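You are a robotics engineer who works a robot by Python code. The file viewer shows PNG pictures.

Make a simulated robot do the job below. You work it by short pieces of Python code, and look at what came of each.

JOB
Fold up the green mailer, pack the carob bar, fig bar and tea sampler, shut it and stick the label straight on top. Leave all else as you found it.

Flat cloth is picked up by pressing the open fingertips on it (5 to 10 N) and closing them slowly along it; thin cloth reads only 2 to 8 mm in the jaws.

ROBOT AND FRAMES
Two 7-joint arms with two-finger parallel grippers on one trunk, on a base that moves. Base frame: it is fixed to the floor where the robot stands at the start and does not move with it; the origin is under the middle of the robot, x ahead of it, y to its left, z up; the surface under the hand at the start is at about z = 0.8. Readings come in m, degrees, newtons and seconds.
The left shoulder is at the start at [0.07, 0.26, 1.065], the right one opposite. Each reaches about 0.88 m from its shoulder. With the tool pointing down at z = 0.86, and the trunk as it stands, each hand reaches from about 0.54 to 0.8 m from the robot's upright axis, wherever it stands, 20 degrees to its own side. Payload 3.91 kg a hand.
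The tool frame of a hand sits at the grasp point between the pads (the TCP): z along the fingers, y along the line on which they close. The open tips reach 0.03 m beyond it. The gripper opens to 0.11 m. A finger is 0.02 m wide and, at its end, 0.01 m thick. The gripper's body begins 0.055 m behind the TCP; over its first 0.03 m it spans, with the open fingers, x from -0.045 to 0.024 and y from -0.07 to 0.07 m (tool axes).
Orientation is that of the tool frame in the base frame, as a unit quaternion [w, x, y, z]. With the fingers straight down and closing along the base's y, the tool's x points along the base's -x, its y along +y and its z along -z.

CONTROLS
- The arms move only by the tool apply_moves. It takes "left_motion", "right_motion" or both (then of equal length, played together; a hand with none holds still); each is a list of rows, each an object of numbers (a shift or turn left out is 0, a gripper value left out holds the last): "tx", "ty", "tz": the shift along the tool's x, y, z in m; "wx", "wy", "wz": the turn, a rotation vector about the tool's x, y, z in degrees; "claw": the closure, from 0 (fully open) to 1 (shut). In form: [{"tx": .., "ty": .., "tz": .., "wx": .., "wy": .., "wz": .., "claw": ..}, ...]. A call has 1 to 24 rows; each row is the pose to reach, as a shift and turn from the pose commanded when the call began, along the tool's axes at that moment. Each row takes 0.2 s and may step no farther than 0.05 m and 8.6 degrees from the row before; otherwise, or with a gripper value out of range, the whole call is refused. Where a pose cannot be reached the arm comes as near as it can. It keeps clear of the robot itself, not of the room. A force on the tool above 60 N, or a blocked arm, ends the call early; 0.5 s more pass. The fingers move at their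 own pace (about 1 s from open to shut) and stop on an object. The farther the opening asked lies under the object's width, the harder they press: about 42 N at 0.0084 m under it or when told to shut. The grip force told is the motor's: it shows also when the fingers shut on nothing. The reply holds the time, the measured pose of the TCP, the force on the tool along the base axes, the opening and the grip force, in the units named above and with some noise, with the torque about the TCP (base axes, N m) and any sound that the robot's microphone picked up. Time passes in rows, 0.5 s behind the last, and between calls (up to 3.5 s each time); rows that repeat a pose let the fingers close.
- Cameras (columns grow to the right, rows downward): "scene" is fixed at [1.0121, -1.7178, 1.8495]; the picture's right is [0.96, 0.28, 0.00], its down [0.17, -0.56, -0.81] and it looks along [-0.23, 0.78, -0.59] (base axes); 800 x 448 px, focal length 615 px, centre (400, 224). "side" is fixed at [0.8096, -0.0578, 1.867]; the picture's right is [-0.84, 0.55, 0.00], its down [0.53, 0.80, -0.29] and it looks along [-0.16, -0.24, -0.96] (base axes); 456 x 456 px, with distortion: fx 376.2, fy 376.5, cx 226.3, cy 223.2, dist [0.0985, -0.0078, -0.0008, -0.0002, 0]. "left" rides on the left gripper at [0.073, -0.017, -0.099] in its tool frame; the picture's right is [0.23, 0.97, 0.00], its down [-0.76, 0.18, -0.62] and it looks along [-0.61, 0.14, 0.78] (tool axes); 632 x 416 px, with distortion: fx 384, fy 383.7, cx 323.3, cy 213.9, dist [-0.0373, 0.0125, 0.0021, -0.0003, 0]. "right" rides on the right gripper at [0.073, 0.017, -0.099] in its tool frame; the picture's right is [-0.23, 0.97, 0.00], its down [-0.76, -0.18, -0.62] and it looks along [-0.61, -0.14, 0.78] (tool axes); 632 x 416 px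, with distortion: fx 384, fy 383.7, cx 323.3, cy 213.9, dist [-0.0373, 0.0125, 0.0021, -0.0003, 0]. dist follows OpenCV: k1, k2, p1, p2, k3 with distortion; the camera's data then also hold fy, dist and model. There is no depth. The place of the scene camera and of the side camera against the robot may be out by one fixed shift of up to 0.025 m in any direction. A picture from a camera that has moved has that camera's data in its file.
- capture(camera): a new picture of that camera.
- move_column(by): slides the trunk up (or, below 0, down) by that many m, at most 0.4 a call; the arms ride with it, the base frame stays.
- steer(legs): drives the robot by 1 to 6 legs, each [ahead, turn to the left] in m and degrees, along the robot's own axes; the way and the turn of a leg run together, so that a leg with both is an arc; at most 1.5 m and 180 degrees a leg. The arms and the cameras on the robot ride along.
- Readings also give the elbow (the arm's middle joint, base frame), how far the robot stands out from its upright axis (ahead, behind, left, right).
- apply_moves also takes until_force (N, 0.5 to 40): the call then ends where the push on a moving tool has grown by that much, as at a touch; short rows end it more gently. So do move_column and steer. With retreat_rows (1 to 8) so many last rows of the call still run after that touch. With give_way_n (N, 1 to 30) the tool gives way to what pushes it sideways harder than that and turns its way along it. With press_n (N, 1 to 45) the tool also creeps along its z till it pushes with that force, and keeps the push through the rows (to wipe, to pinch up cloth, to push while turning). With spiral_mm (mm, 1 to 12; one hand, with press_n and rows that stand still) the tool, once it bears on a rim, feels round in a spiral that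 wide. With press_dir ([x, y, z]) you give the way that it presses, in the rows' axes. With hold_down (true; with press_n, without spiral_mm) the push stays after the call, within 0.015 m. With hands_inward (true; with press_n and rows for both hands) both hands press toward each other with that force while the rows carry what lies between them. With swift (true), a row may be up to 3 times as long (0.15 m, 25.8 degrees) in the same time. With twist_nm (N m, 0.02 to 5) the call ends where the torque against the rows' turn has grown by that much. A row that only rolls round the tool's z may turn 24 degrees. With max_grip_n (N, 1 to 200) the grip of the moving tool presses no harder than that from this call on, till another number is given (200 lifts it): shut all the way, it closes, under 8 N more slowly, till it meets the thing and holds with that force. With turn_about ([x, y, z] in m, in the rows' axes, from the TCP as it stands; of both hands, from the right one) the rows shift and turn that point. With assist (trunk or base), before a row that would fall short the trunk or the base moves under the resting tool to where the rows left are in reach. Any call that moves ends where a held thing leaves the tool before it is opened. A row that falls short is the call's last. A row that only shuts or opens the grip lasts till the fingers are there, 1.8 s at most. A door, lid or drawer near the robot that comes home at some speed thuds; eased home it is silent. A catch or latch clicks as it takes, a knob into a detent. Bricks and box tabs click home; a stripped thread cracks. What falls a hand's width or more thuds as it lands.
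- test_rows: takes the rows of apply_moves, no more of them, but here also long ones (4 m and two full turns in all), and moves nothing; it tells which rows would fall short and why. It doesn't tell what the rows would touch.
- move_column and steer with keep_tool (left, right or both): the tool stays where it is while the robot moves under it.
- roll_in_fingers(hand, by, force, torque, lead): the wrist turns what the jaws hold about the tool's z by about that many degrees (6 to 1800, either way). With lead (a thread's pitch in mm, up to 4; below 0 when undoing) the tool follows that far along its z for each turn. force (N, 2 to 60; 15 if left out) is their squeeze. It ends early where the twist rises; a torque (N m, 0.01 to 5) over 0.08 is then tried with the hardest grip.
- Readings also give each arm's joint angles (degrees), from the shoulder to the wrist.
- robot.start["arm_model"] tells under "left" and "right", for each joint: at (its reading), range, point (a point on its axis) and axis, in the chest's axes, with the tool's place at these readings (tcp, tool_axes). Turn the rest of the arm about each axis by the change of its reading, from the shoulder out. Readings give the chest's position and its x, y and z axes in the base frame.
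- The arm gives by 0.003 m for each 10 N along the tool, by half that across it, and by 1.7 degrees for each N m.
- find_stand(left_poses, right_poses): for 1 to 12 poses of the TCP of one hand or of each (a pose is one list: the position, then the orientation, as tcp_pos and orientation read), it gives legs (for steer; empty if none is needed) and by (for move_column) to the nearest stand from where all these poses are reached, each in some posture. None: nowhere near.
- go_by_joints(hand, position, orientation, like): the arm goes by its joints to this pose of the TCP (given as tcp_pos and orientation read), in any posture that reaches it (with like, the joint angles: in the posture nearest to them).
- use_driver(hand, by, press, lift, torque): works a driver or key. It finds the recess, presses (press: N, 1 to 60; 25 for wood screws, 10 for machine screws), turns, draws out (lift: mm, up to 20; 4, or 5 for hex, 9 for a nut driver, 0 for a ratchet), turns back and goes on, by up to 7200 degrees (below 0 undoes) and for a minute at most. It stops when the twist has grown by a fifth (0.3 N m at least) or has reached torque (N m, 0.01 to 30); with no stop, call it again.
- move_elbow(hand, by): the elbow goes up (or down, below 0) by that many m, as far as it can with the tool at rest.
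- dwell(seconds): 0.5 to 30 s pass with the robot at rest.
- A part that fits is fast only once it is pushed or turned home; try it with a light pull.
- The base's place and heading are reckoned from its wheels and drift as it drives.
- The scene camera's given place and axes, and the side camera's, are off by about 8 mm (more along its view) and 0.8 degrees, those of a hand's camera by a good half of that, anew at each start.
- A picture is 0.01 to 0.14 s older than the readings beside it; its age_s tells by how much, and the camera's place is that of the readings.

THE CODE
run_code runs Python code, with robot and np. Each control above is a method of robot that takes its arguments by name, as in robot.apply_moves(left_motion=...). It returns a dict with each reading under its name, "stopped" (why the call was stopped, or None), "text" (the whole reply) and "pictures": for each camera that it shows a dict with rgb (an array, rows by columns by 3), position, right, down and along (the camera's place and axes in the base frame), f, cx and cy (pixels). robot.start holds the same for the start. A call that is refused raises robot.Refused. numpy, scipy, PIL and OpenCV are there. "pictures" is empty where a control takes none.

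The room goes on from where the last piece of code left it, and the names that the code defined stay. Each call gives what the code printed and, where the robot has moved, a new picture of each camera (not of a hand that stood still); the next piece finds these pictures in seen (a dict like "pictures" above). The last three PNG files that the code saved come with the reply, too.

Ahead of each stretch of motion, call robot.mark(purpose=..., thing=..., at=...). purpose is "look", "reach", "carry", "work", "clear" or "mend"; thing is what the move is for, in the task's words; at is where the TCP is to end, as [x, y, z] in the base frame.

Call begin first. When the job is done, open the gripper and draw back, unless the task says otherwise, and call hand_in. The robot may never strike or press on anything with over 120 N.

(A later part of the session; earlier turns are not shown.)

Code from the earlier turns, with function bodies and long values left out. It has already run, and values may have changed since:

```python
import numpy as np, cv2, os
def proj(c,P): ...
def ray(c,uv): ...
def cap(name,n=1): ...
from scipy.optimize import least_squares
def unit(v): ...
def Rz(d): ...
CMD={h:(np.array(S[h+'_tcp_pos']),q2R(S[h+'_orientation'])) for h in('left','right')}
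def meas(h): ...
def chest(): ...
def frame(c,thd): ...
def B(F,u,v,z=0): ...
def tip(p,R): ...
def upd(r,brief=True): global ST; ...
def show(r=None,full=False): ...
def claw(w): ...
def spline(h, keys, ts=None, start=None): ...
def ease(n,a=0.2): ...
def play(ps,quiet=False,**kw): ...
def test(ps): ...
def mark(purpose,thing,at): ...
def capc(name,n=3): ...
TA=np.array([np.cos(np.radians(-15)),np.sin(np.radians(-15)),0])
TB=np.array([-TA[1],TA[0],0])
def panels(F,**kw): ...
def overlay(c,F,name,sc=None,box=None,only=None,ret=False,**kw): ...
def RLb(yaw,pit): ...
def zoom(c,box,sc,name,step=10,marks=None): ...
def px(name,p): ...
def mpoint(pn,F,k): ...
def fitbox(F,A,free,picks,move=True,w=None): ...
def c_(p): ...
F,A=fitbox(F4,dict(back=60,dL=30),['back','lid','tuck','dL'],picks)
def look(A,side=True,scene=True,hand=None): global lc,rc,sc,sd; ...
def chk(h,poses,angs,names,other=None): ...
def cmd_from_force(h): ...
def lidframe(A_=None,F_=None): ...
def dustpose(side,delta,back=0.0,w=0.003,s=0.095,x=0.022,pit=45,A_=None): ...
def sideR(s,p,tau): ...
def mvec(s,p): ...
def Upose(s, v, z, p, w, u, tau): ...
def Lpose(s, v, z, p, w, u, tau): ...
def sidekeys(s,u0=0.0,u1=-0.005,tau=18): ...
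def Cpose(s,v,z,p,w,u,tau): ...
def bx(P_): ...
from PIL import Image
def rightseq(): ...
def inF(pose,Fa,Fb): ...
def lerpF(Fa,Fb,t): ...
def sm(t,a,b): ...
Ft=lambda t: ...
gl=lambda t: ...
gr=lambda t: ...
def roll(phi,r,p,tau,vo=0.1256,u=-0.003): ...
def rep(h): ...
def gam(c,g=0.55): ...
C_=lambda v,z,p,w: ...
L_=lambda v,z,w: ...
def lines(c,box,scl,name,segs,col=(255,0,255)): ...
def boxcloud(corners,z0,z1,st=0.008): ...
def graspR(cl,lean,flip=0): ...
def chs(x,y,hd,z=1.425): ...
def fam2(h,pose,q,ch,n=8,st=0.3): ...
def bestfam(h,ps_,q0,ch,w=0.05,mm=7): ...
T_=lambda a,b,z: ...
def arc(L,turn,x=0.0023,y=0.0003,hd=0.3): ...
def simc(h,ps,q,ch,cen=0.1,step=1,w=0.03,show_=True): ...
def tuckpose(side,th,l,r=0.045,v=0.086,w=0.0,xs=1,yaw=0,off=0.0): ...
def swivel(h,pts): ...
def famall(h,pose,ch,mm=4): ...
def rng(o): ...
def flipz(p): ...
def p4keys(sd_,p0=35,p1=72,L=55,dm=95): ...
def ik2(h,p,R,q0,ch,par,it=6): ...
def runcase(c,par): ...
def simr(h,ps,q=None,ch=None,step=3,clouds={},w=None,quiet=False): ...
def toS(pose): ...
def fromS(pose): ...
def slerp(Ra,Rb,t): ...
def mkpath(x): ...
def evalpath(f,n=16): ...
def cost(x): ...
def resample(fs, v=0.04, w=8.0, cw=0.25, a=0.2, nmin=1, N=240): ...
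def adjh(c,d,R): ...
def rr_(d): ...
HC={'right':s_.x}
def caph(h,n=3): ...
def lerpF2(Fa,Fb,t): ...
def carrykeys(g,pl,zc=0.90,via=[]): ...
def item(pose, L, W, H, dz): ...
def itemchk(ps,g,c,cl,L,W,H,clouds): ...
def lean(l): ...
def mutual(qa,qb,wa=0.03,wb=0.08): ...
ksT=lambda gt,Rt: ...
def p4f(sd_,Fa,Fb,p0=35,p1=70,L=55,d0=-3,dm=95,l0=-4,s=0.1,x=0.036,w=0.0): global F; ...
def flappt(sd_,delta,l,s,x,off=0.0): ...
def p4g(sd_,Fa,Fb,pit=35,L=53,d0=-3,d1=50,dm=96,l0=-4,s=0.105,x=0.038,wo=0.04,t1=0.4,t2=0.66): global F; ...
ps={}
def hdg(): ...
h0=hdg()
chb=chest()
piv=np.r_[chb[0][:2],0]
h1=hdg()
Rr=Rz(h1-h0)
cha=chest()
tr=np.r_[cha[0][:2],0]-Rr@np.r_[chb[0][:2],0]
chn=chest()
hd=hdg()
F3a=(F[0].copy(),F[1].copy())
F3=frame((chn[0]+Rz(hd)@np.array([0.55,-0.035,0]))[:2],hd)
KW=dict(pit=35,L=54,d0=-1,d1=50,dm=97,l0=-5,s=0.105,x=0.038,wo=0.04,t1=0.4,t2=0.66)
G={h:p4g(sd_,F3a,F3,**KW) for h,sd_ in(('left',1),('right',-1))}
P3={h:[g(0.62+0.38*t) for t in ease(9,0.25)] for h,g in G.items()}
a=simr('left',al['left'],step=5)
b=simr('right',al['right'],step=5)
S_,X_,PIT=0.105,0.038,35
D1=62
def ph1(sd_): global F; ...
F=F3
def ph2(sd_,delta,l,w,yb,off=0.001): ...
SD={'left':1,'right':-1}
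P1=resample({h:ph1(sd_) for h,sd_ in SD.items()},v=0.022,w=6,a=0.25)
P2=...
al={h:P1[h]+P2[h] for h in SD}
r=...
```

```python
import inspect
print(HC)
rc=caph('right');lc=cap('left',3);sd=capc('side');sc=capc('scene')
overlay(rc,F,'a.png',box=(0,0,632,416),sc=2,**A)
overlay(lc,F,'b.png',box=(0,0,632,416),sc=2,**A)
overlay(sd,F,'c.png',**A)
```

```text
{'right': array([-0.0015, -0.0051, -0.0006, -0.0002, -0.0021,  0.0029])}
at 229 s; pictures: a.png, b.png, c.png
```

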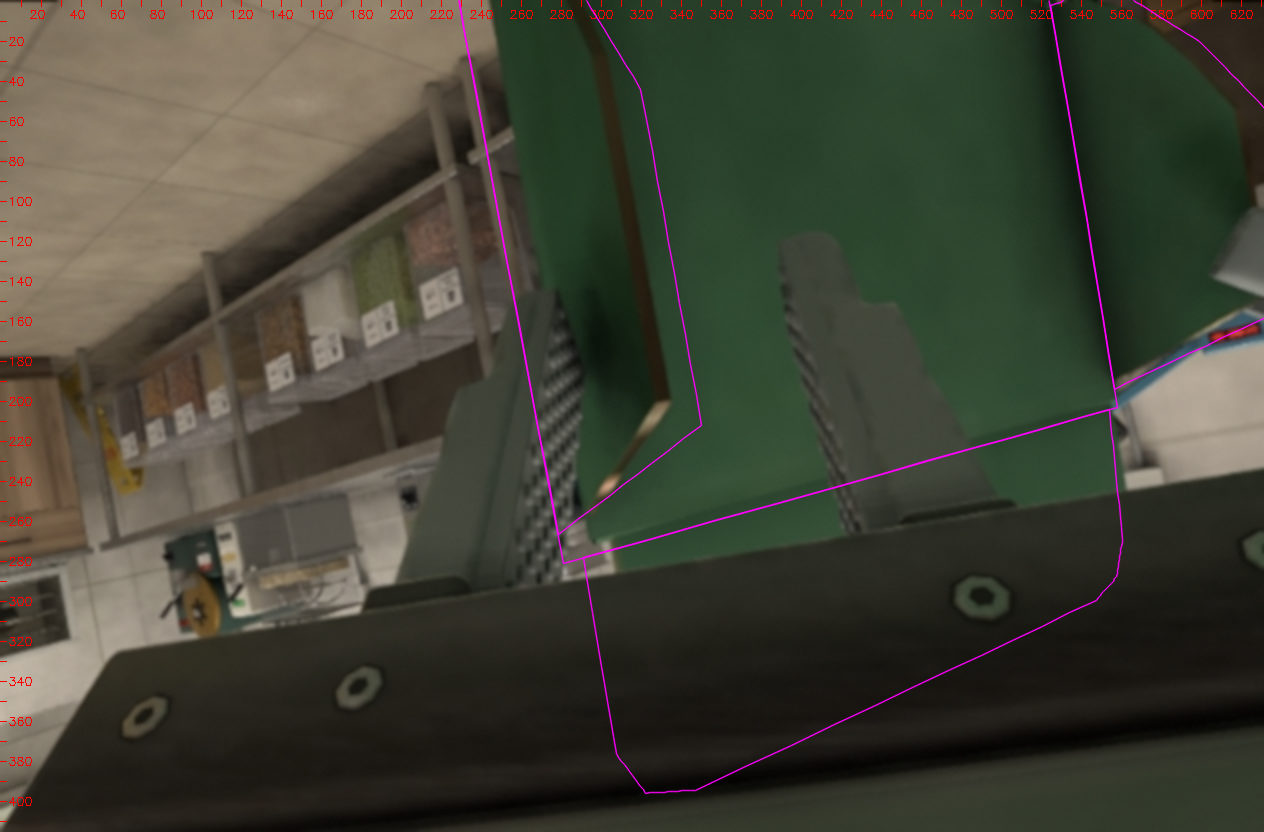

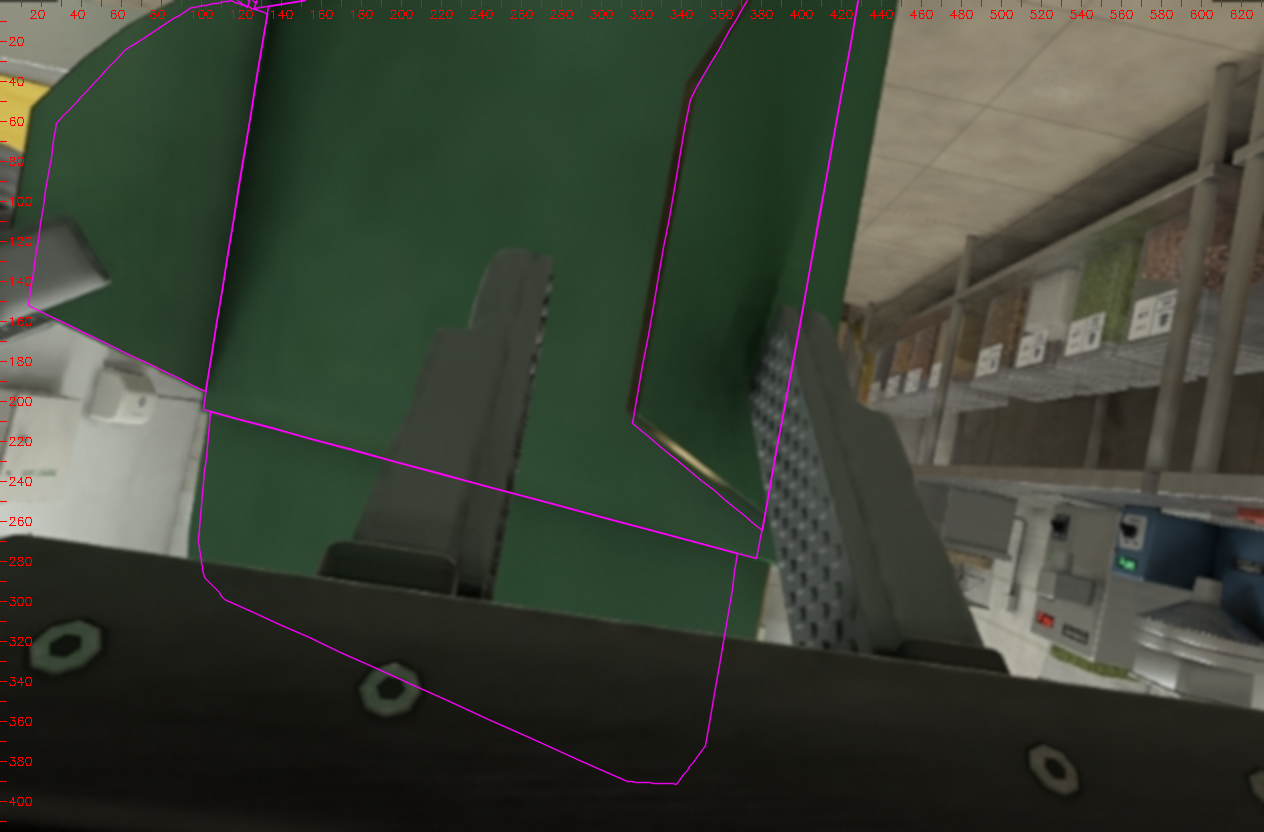

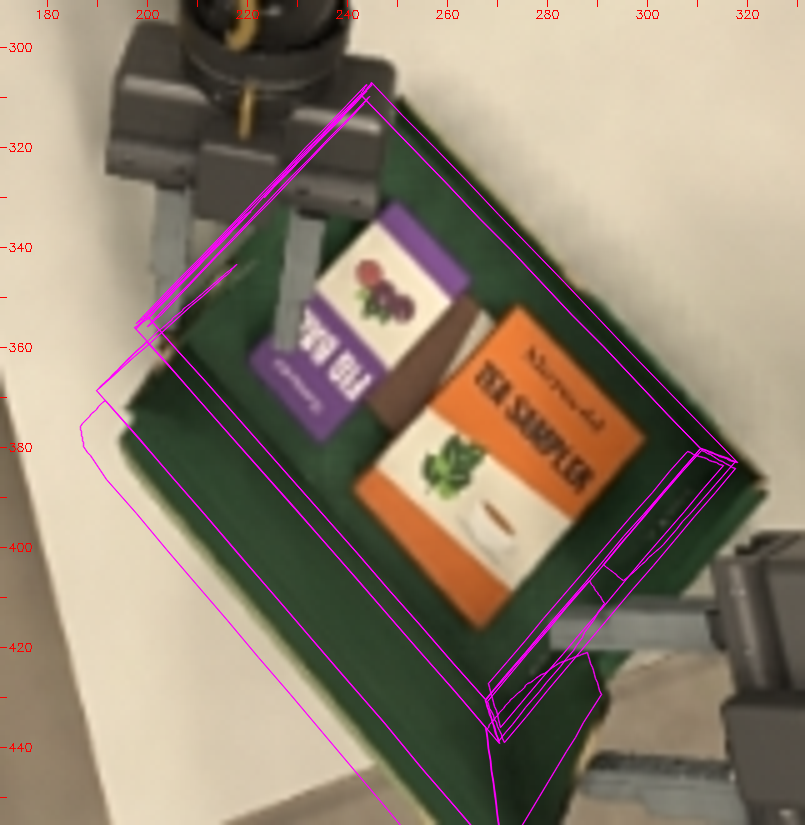

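```python
zoom(gam(rc) if False else rc,(230,0,430,300),4,'a.png',step=10)
zoom(lc,(290,0,470,330),4,'b.png',step=10)
zoom(lc,(0,0,160,300),4,'c.png',step=10)
```

```text
at 229 s; pictures: a.png, b.png, c.png
```

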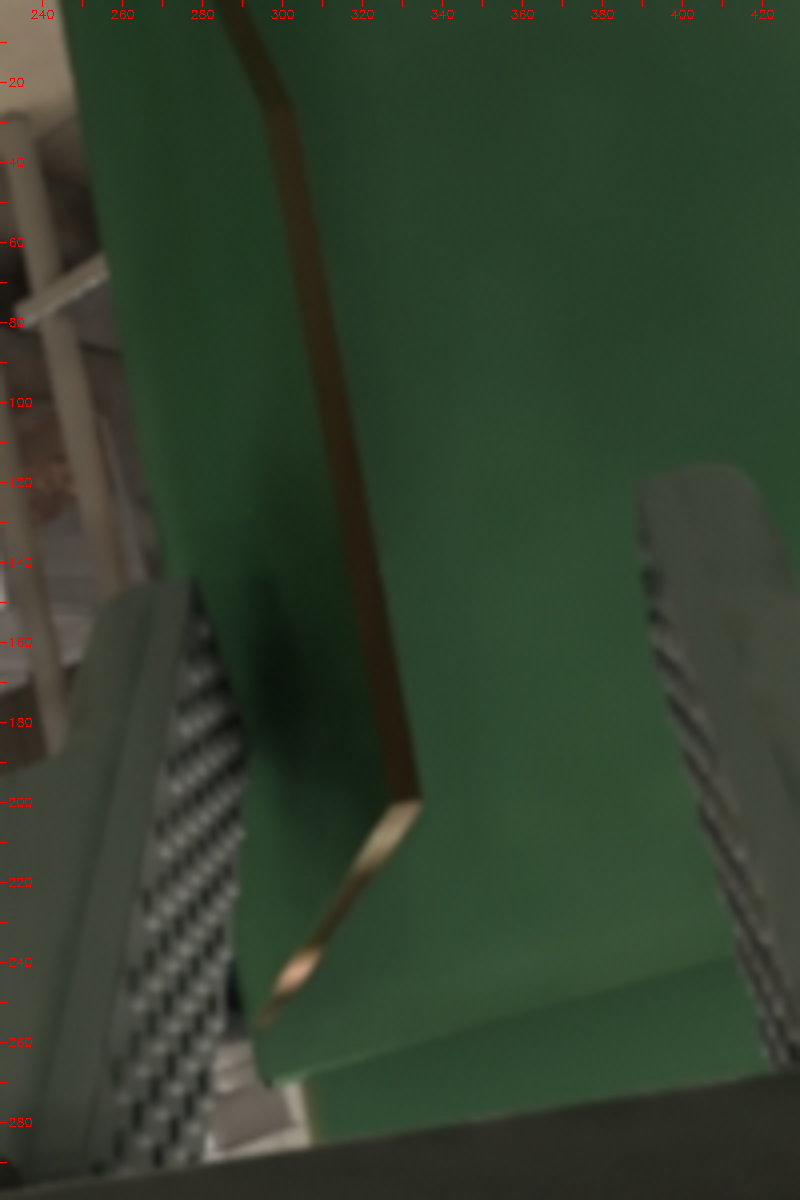

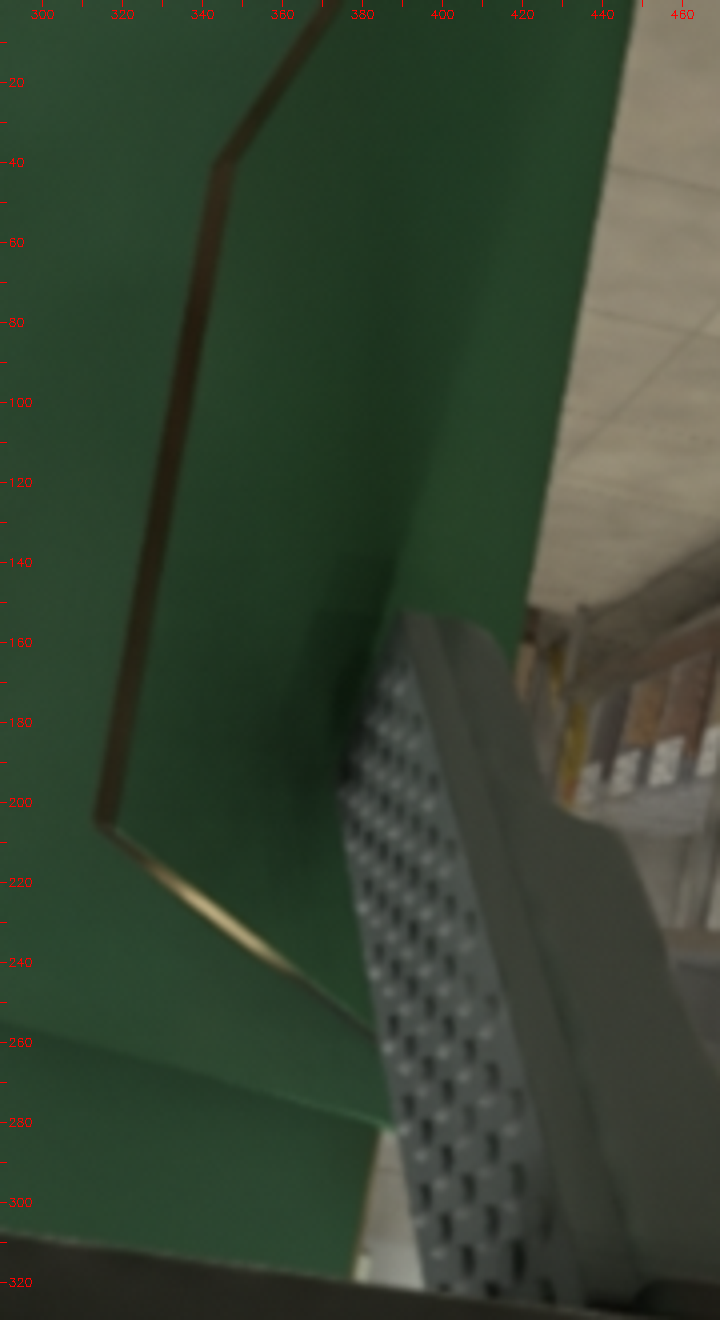

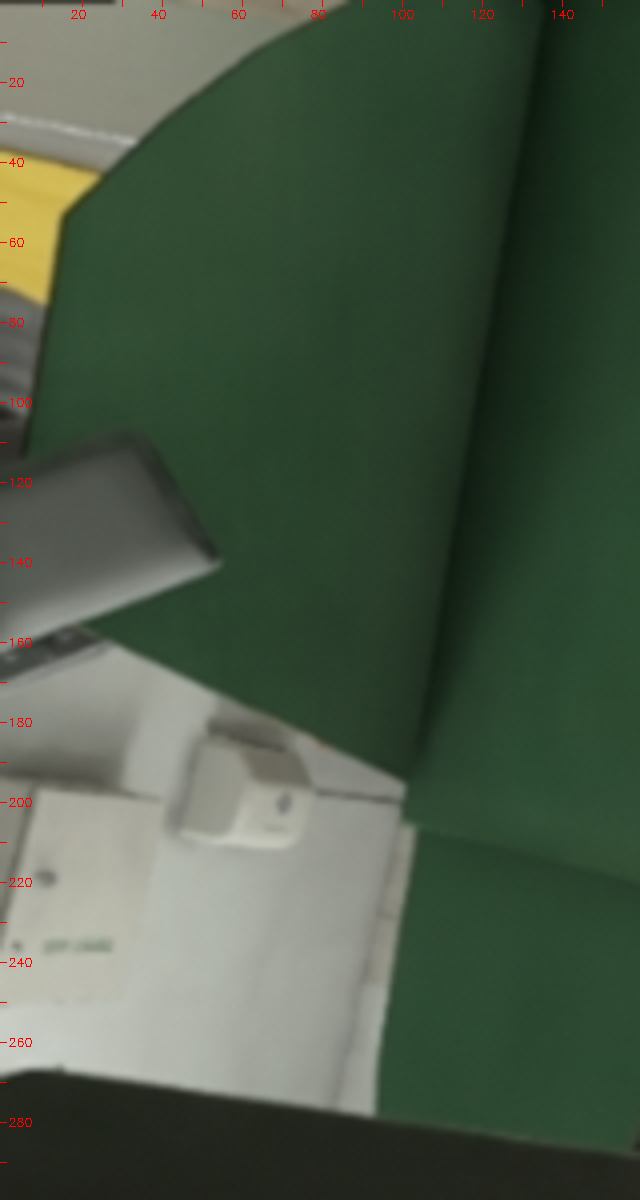

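```python
pkR=[(('dR',4),px('a.png',(280,108))),(('dR',5),px('a.png',(403,800))),(('dR',6),px('a.png',(262,1028))),(('lid',1),px('a.png',(268,1086))),(('tuck',0),px('a.png',(310,1080)))]
pkL=[(('dL',4),px('b.png',(223,165))),(('dL',5),px('b.png',(105,825))),(('tuck',7),px('b.png',(382,1127))),(('dR',4),px('c.png',(64,215))),(('dR',6),px('c.png',(405,783))),(('lid',1),px('c.png',(402,822))),(('tuck',0),px('c.png',(415,826)))]
zoom(gam(rc),(500,0,632,260),5,'a.png',step=10)
Fa,Aa=fitbox(F,A,['lid','dL','dR'],pkR+pkL)
Fb,Ab=fitbox(F,A,['lid','dR'],pkR)
Fc,Ac=fitbox(F,A,['lid','dL','dR'],pkL)
for Fx in (Fa,Fb,Fc): print((Fx[0]-F[0])@F[1])
print(meas('left'),meas('right'))
rep('left');rep('right')
```

```text
C [0.783  0.0457 0.803 ] th 11.3 {'lid': -1.8, 'dL': 100.3, 'dR': 81.1} res [-1.   6.9  2.9 10.2  0.7  7.   2.1  7.1  1.1  6.   1.1  0.6 -0.9 -0.2 -7.3 -1.   0.6  3.4 -0.1  0.3 -1.1 -0.2 -0.3 -0.1]
C [0.7988 0.0559 0.803 ] th 5.2 {'lid': 0.9, 'dR': 77.0} res [-2.   0.6  5.3  0.3 -0.2  8.2  1.5  8.5  0.1  7.3]
C [0.7796 0.0496 0.803 ] th 11.0 {'lid': -2.2, 'dL': 104.0, 'dR': 83.7} res [ 0.8  0.1 -1.1  0.5 -0.   1.1  0.1  1.  -0.   0.5 -0.9  0.1 -0.1  0.2]
[-0.0007  0.007   0.    ]
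[0.0167 0.0139 0.    ]
[-0.0033  0.0116  0.    ]
(array([0.7859, 0.1554, 1.0051]), array([[-0.5963,  0.405 ,  0.6931],
       [ 0.2303,  0.9134, -0.3356],
       [-0.769 , -0.0406, -0.638 ]])) (array([ 0.8339, -0.0651,  1.0027]), array([[-0.4588, -0.7319,  0.5038],
       [-0.4446,  0.68  ,  0.583 ],
       [-0.7693,  0.0435, -0.6374]]))
left tipbox [0.0423 0.1    0.183 ] F [-0.7  3.3  1.1] w 0.0403 0.3
right tipbox [ 0.0453 -0.0976  0.1806] F [-0.4 -3.9 -0.5] w 0.0405 1.2
at 229 s; pictures: a.png
```

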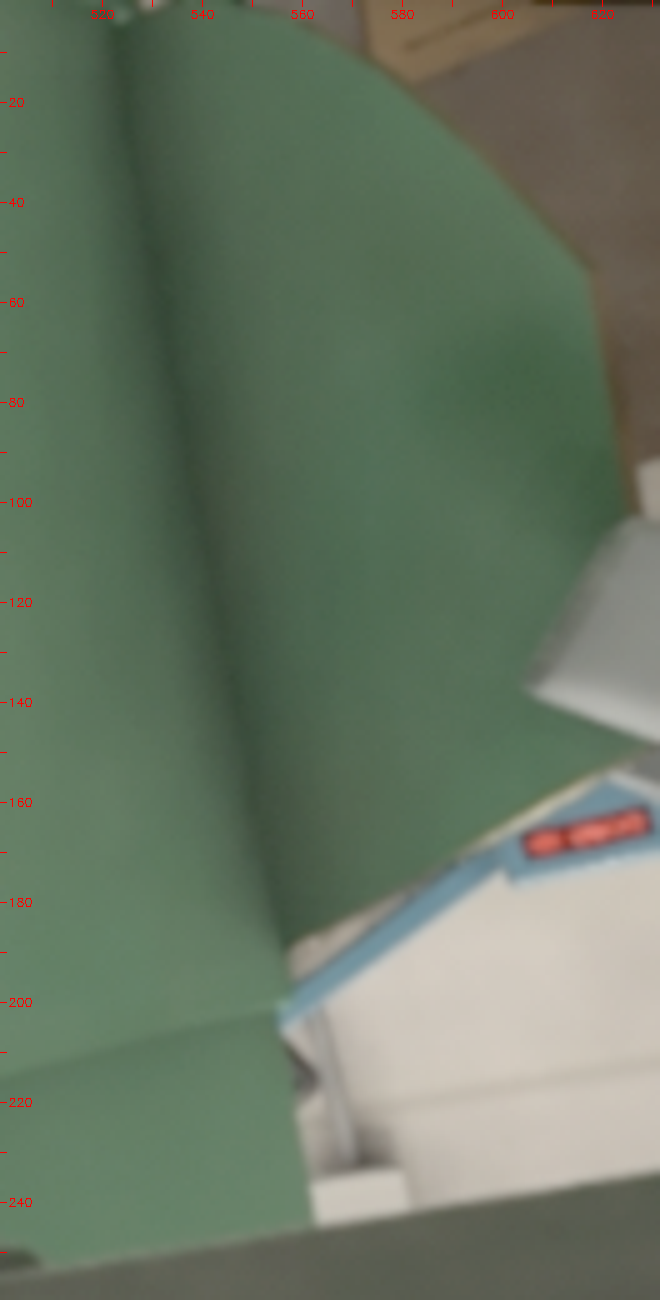

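```python
pkR2=pkR+[(('dL',4),px('a.png',(595,270))),(('dL',6),px('a.png',(288,950))),(('lid',2),px('a.png',(293,1000)))]
def fit2(F,A,free,groups,sig=(0.002,0.003),sth=2.0,spos=0.02,fixA={},quiet=False):
    # groups: list of pick lists, each with its own small camera shift
    th0=np.degrees(np.arctan2(F[1][1,0],F[1][0,0]));nf=len(free)
    def unpack(x):
        An=dict(A);An.update({k:x[3+i] for i,k in enumerate(free)});return frame(F[0][:2]+x[:2],th0+x[2]),An
    def rr(x):
        Fn,An=unpack(x);pn=panels(Fn,**An);r=[];pr=[]
        for g,picks in enumerate(groups):
            o=x[3+nf+3*g:6+nf+3*g];pr+=list(o/sig[g])
            for k,(c,uv) in picks:
                if k[0]=='edge':
                    a_,b_=pn[k[1]][k[2]]+o,pn[k[1]][k[3]]+o;t,v=ray(c,uv);n=unit(np.cross(a_-t,b_-t));r.append(n@v[0]*c['f'])
                else: r+=list(proj(c,mpoint(pn,Fn,k)+o)[0]-uv)
        pr+=list(x[:2]/spos)+[x[2]/sth]+[(x[3+i]-A.get(k,0))/fixA.get(k,60) for i,k in enumerate(free)]
        return np.array(r+pr),len(r)
    s=least_squares(lambda x:rr(x)[0],np.r_[0,0,0,[A.get(k,0) for k in free],np.zeros(3*len(groups))],x_scale=np.r_[0.01,0.01,1,np.ones(nf),np.ones(3*len(groups))*0.01],loss='soft_l1')
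    Fn,An=unpack(s.x);r,n=rr(s.x)
    if not quiet: print('dC(box)',((Fn[0]-F[0])@F[1]).round(4),'th %.1f'%(th0+s.x[2]),{k:round(float(An[k]),1) for k in free},'off',s.x[3+nf:].round(4),'res',r[:n].round(1))
    return Fn,An
Fa,Aa=fit2(F,A,['lid','dL','dR'],[pkR2,pkL],fixA={'lid':3})
print(S_,X_,PIT,D1)
overlay(sc,Fa,'b.png',**Aa);overlay(sd,Fa,'c.png',**Aa)
```

```text
dC(box) [0.0028 0.0103 0.    ] th 10.0 {'lid': -1.8, 'dL': 106.1, 'dR': 80.5} off [ 0.0011 -0.0004 -0.0032 -0.0033  0.0011 -0.0004] res [-1.1  0.7  1.9  0.2 -1.   0.1  0.4 -0.  -0.9 -1.1  0.   0.5  0.8 -0.3  1.5 -1.3  0.8  5.5 -0.4 -0.8  0.5 -0.4 -0.2  0.9 -0.2 -0.1 -1.2 -0.5 -0.2
 -0.4]
0.105 0.038 35 62
at 229 s; pictures: b.png, c.png
```

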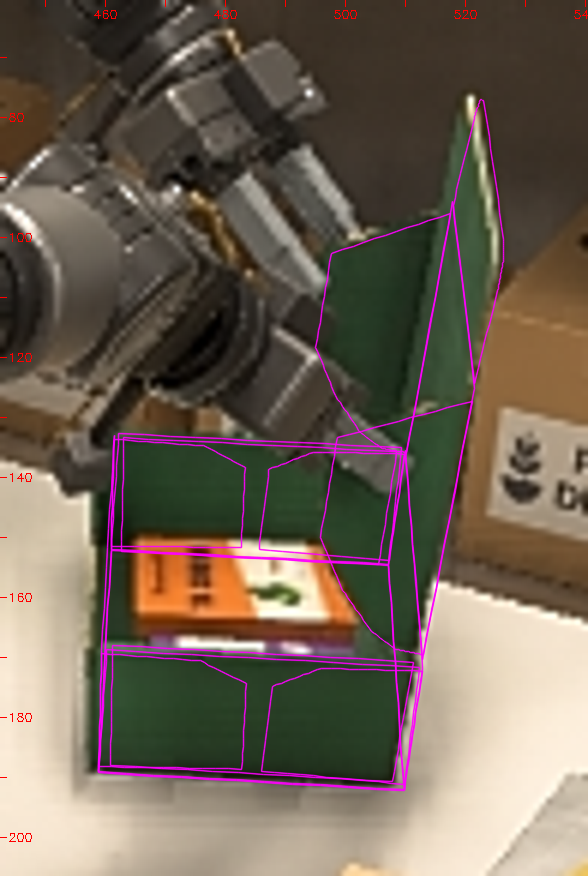

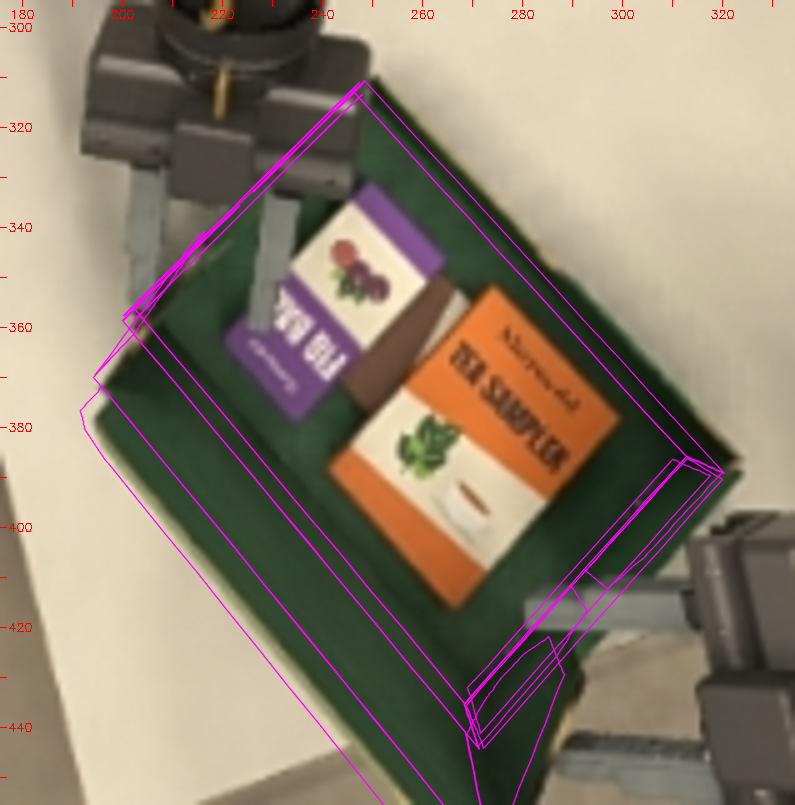

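```python
F4=frame(B(F3,-0.001,0.0075)[:2],11.2)
DEL={'left':106,'right':101}
def st1(h):
    sd_=SD[h]
    def f(t):
        global F
        keep=F;k=sm(min(1,t*1.6));F=lerpF2(F3,F4,k);out=ph2(sd_,97+(DEL[h]-97)*k,-5+15*t,0.04,8+2*t);F=keep;return out
    return f
ps={h:[st1(h)(t) for t in (0.15,0.4,0.7,0.92,1.0)] for h in SD}
for h in SD: print(h,np.linalg.norm(st1(h)(0)[0]-CMD[h][0]));simr(h,ps[h],quiet=True)
mark('work','lid of the green mailer',ps['right'][-1][0])
r=play(ps)
F=F4;A['lid']=10+90-A['back']
rep('left');rep('right')
rc=caph('right');lc=cap('left',3);sd=capc('side')
overlay(rc,F,'a.png',box=(0,0,632,416),sc=2,**A)
overlay(lc,F,'b.png',box=(0,0,632,416),sc=2,**A)
overlay(sd,F,'c.png',**A)
```

```text
Traceback (most recent call last):
  File "code147", line 9, in <module>
    ps={h:[st1(h)(t) for t in (0.15,0.4,0.7,0.92,1.0)] for h in SD}
           ~~~~~~^^^
  File "code147", line 7, in f
    keep=F;k=sm(min(1,t*1.6));F=lerpF2(F3,F4,k);out=ph2(sd_,97+(DEL[h]-97)*k,-5+15*t,0.04,8+2*t);F=keep;return out
             ~~^^^^^^^^^^^^^^
TypeError: sm() missing 2 required positional arguments: 'a' and 'b'
at 229 s; pictures: none, as the robot has not moved
```

```python
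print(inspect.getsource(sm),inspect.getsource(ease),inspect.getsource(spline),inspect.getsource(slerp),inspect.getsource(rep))
def st1(h):
    sd_=SD[h]
    def f(t):
        global F
        keep=F;k=sm(t,0,0.65);F=lerpF2(F3,F4,k);out=ph2(sd_,97+(DEL[h]-97)*k,-5+15*t,0.04,8+2*t);F=keep;return out
    return f
ps={h:[st1(h)(t) for t in (0.15,0.4,0.7,0.92,1.0)] for h in SD}
for h in SD: print(h,np.linalg.norm(st1(h)(0)[0]-CMD[h][0]));simr(h,ps[h],quiet=True)
assert all(np.linalg.norm(st1(h)(0)[0]-CMD[h][0])<0.002 for h in SD)
mark('work','lid of the green mailer',ps['right'][-1][0])
r=play(ps)
F=F4;A['lid']=10+90-A['back']
rep('left');rep('right')
rc=caph('right');lc=cap('left',3);sd=capc('side')
overlay(rc,F,'a.png',box=(0,0,632,416),sc=2,**A)
overlay(lc,F,'b.png',box=(0,0,632,416),sc=2,**A)
overlay(sd,F,'c.png',**A)
```

```text
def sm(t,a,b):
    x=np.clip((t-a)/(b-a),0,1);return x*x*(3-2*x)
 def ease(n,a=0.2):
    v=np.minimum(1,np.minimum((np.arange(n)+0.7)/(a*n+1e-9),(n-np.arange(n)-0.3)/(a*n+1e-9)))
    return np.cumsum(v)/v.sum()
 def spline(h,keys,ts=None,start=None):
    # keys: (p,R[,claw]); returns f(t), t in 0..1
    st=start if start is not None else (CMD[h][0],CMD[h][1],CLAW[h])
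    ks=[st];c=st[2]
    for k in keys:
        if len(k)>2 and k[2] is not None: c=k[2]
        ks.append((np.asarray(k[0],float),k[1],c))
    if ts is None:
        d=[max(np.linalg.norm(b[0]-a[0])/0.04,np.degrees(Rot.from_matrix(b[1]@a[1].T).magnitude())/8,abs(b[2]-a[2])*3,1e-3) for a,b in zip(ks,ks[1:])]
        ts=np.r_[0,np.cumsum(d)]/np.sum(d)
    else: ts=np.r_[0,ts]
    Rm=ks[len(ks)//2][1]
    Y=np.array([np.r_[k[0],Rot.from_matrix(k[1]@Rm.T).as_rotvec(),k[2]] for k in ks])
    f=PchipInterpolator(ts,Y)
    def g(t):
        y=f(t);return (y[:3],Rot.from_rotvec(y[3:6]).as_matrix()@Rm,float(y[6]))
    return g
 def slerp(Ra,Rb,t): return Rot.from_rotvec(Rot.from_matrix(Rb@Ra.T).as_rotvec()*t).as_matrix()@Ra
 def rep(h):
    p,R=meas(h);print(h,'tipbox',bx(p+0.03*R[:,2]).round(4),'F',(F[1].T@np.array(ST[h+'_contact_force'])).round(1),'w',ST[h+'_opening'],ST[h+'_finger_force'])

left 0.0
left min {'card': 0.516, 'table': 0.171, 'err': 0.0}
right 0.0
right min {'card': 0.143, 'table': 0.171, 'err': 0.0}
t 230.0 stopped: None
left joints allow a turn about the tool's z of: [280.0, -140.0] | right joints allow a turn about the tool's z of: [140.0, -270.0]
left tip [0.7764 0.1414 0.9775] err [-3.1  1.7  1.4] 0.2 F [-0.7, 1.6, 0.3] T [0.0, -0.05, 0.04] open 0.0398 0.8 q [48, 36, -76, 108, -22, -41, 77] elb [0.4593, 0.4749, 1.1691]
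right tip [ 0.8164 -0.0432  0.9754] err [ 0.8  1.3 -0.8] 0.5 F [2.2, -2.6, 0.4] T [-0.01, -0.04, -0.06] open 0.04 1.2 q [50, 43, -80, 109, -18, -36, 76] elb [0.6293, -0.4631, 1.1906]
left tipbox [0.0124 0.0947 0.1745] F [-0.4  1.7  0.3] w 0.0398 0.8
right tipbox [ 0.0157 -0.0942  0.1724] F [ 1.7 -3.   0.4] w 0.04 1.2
at 230 s; pictures: scene, right, left, side, a.png, b.png, c.png
```

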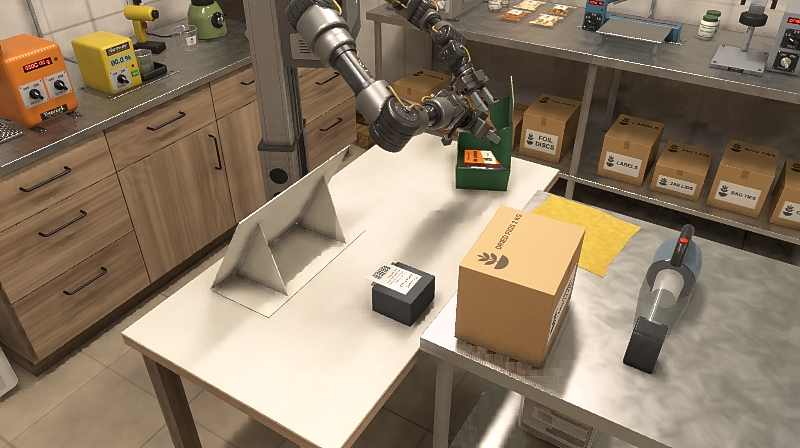

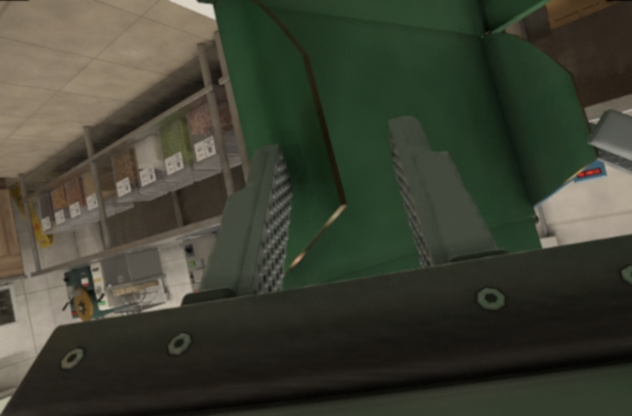

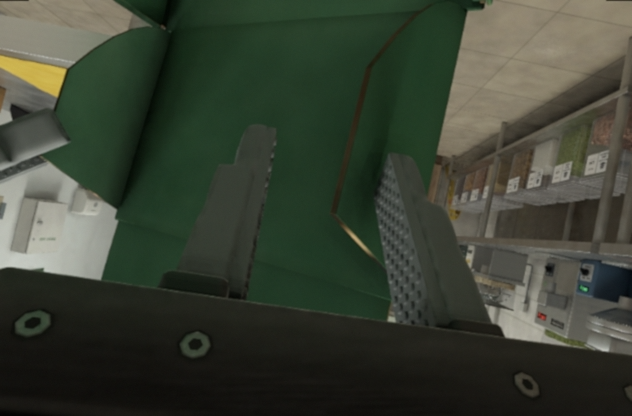

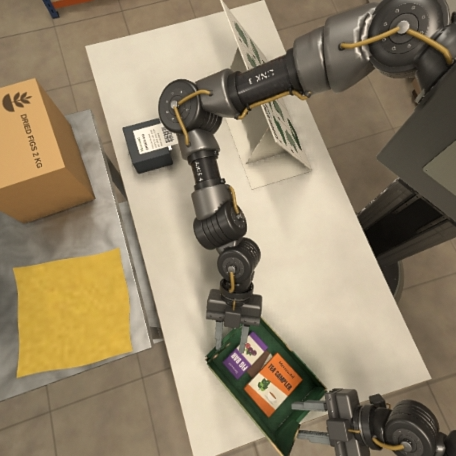

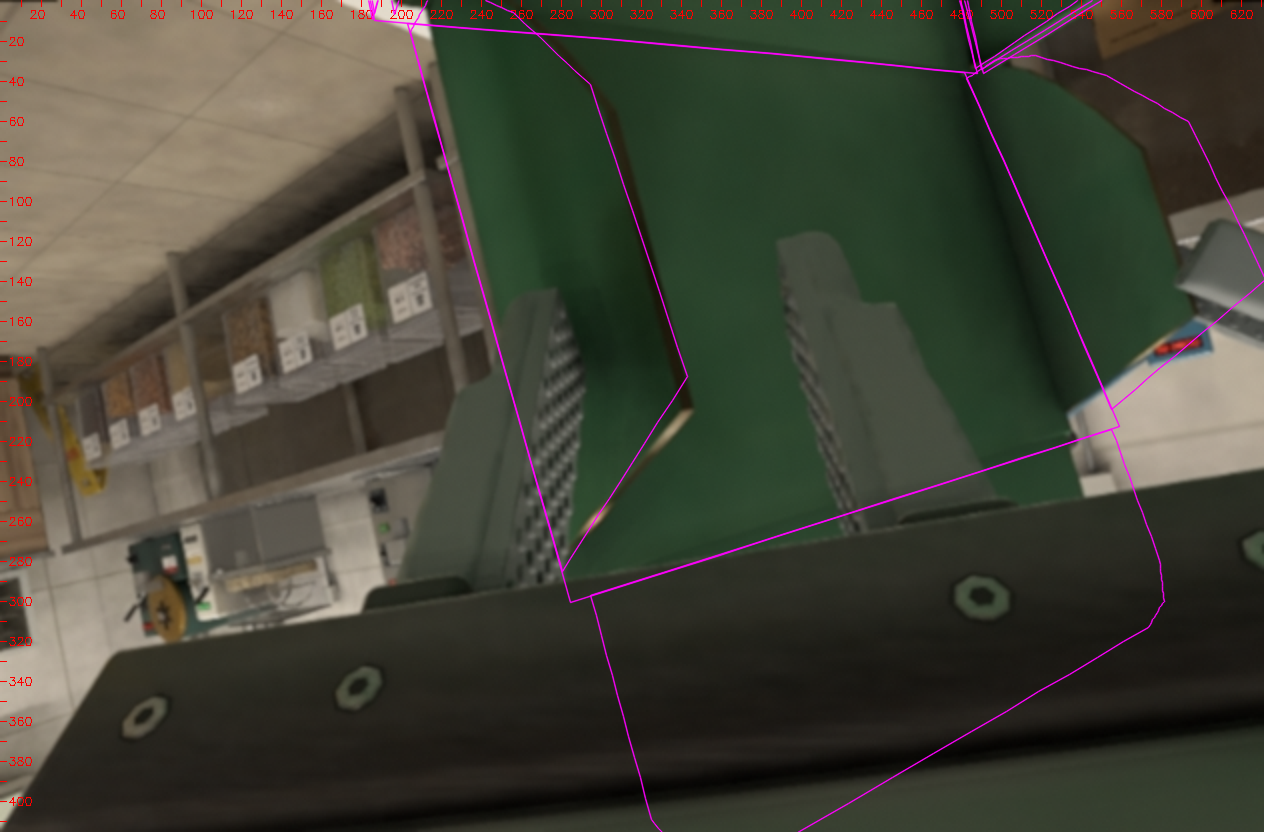

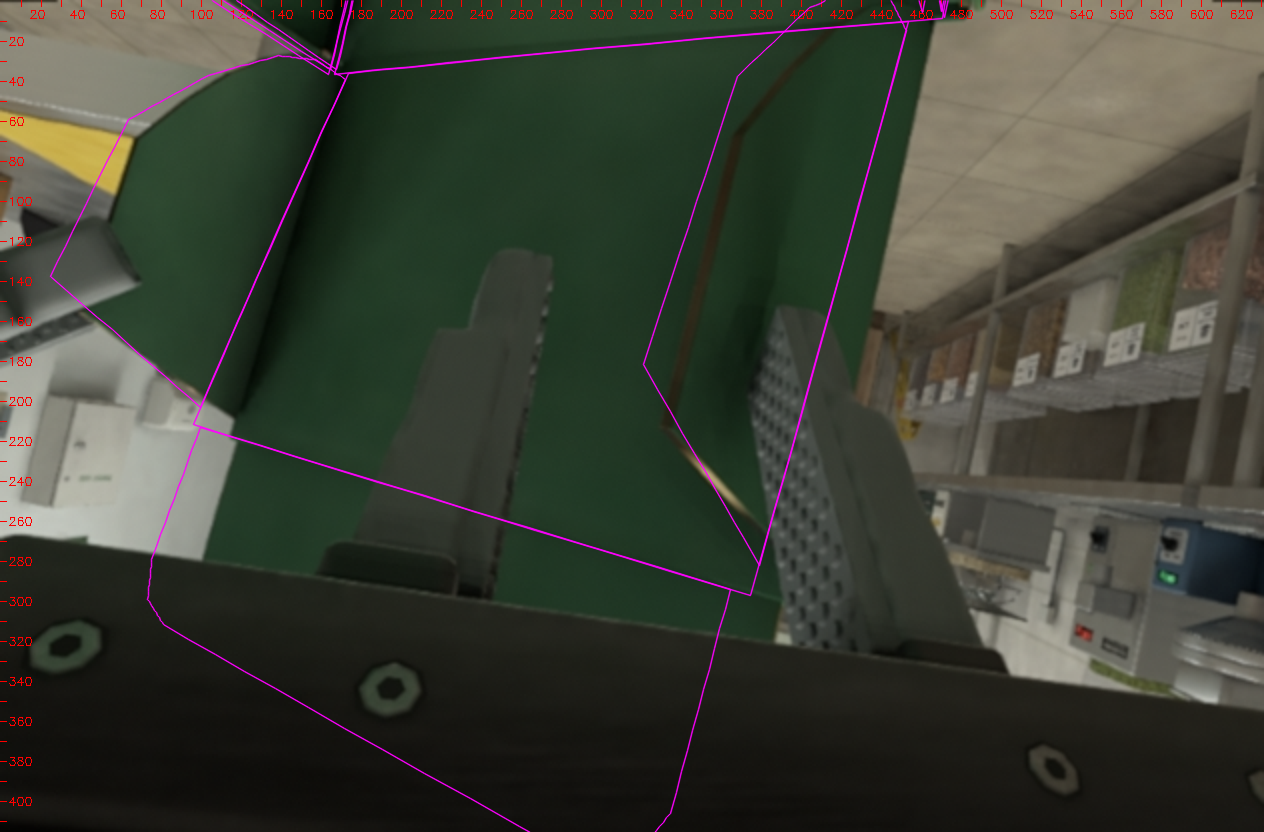

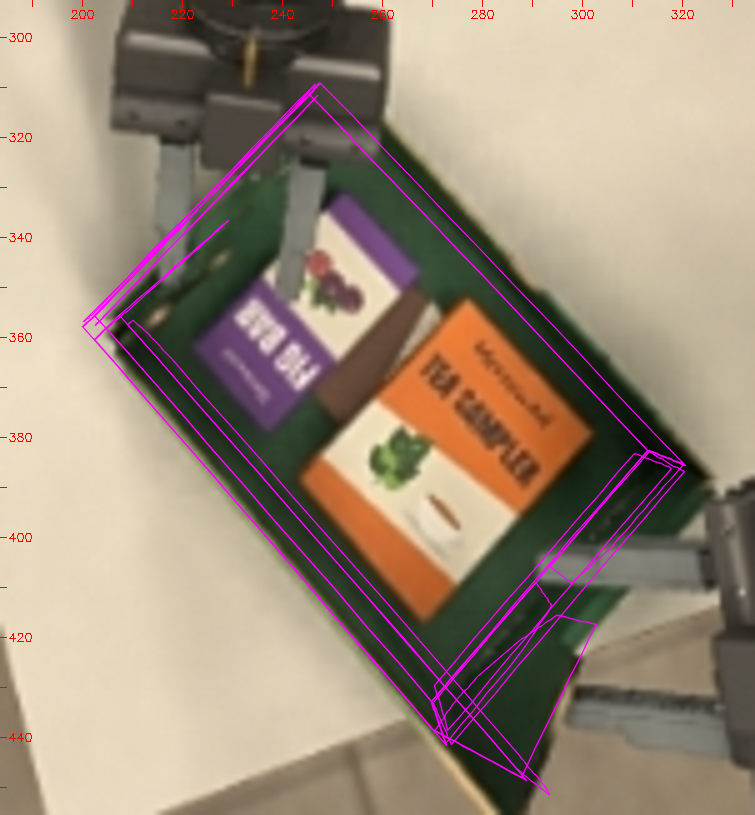

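```python
zoom(gam(rc),(200,0,400,300),4,'a.png',step=10)
zoom(gam(rc),(440,0,632,260),4,'b.png',step=10)
im=np.concatenate([np.array(Image.open('a.png'))[:1040],np.array(Image.open('b.png'))],1)
zoom(gam(lc),(20,0,490,330),3,'c.png',step=10)
```

```text
at 230 s; pictures: a.png, b.png, c.png
```

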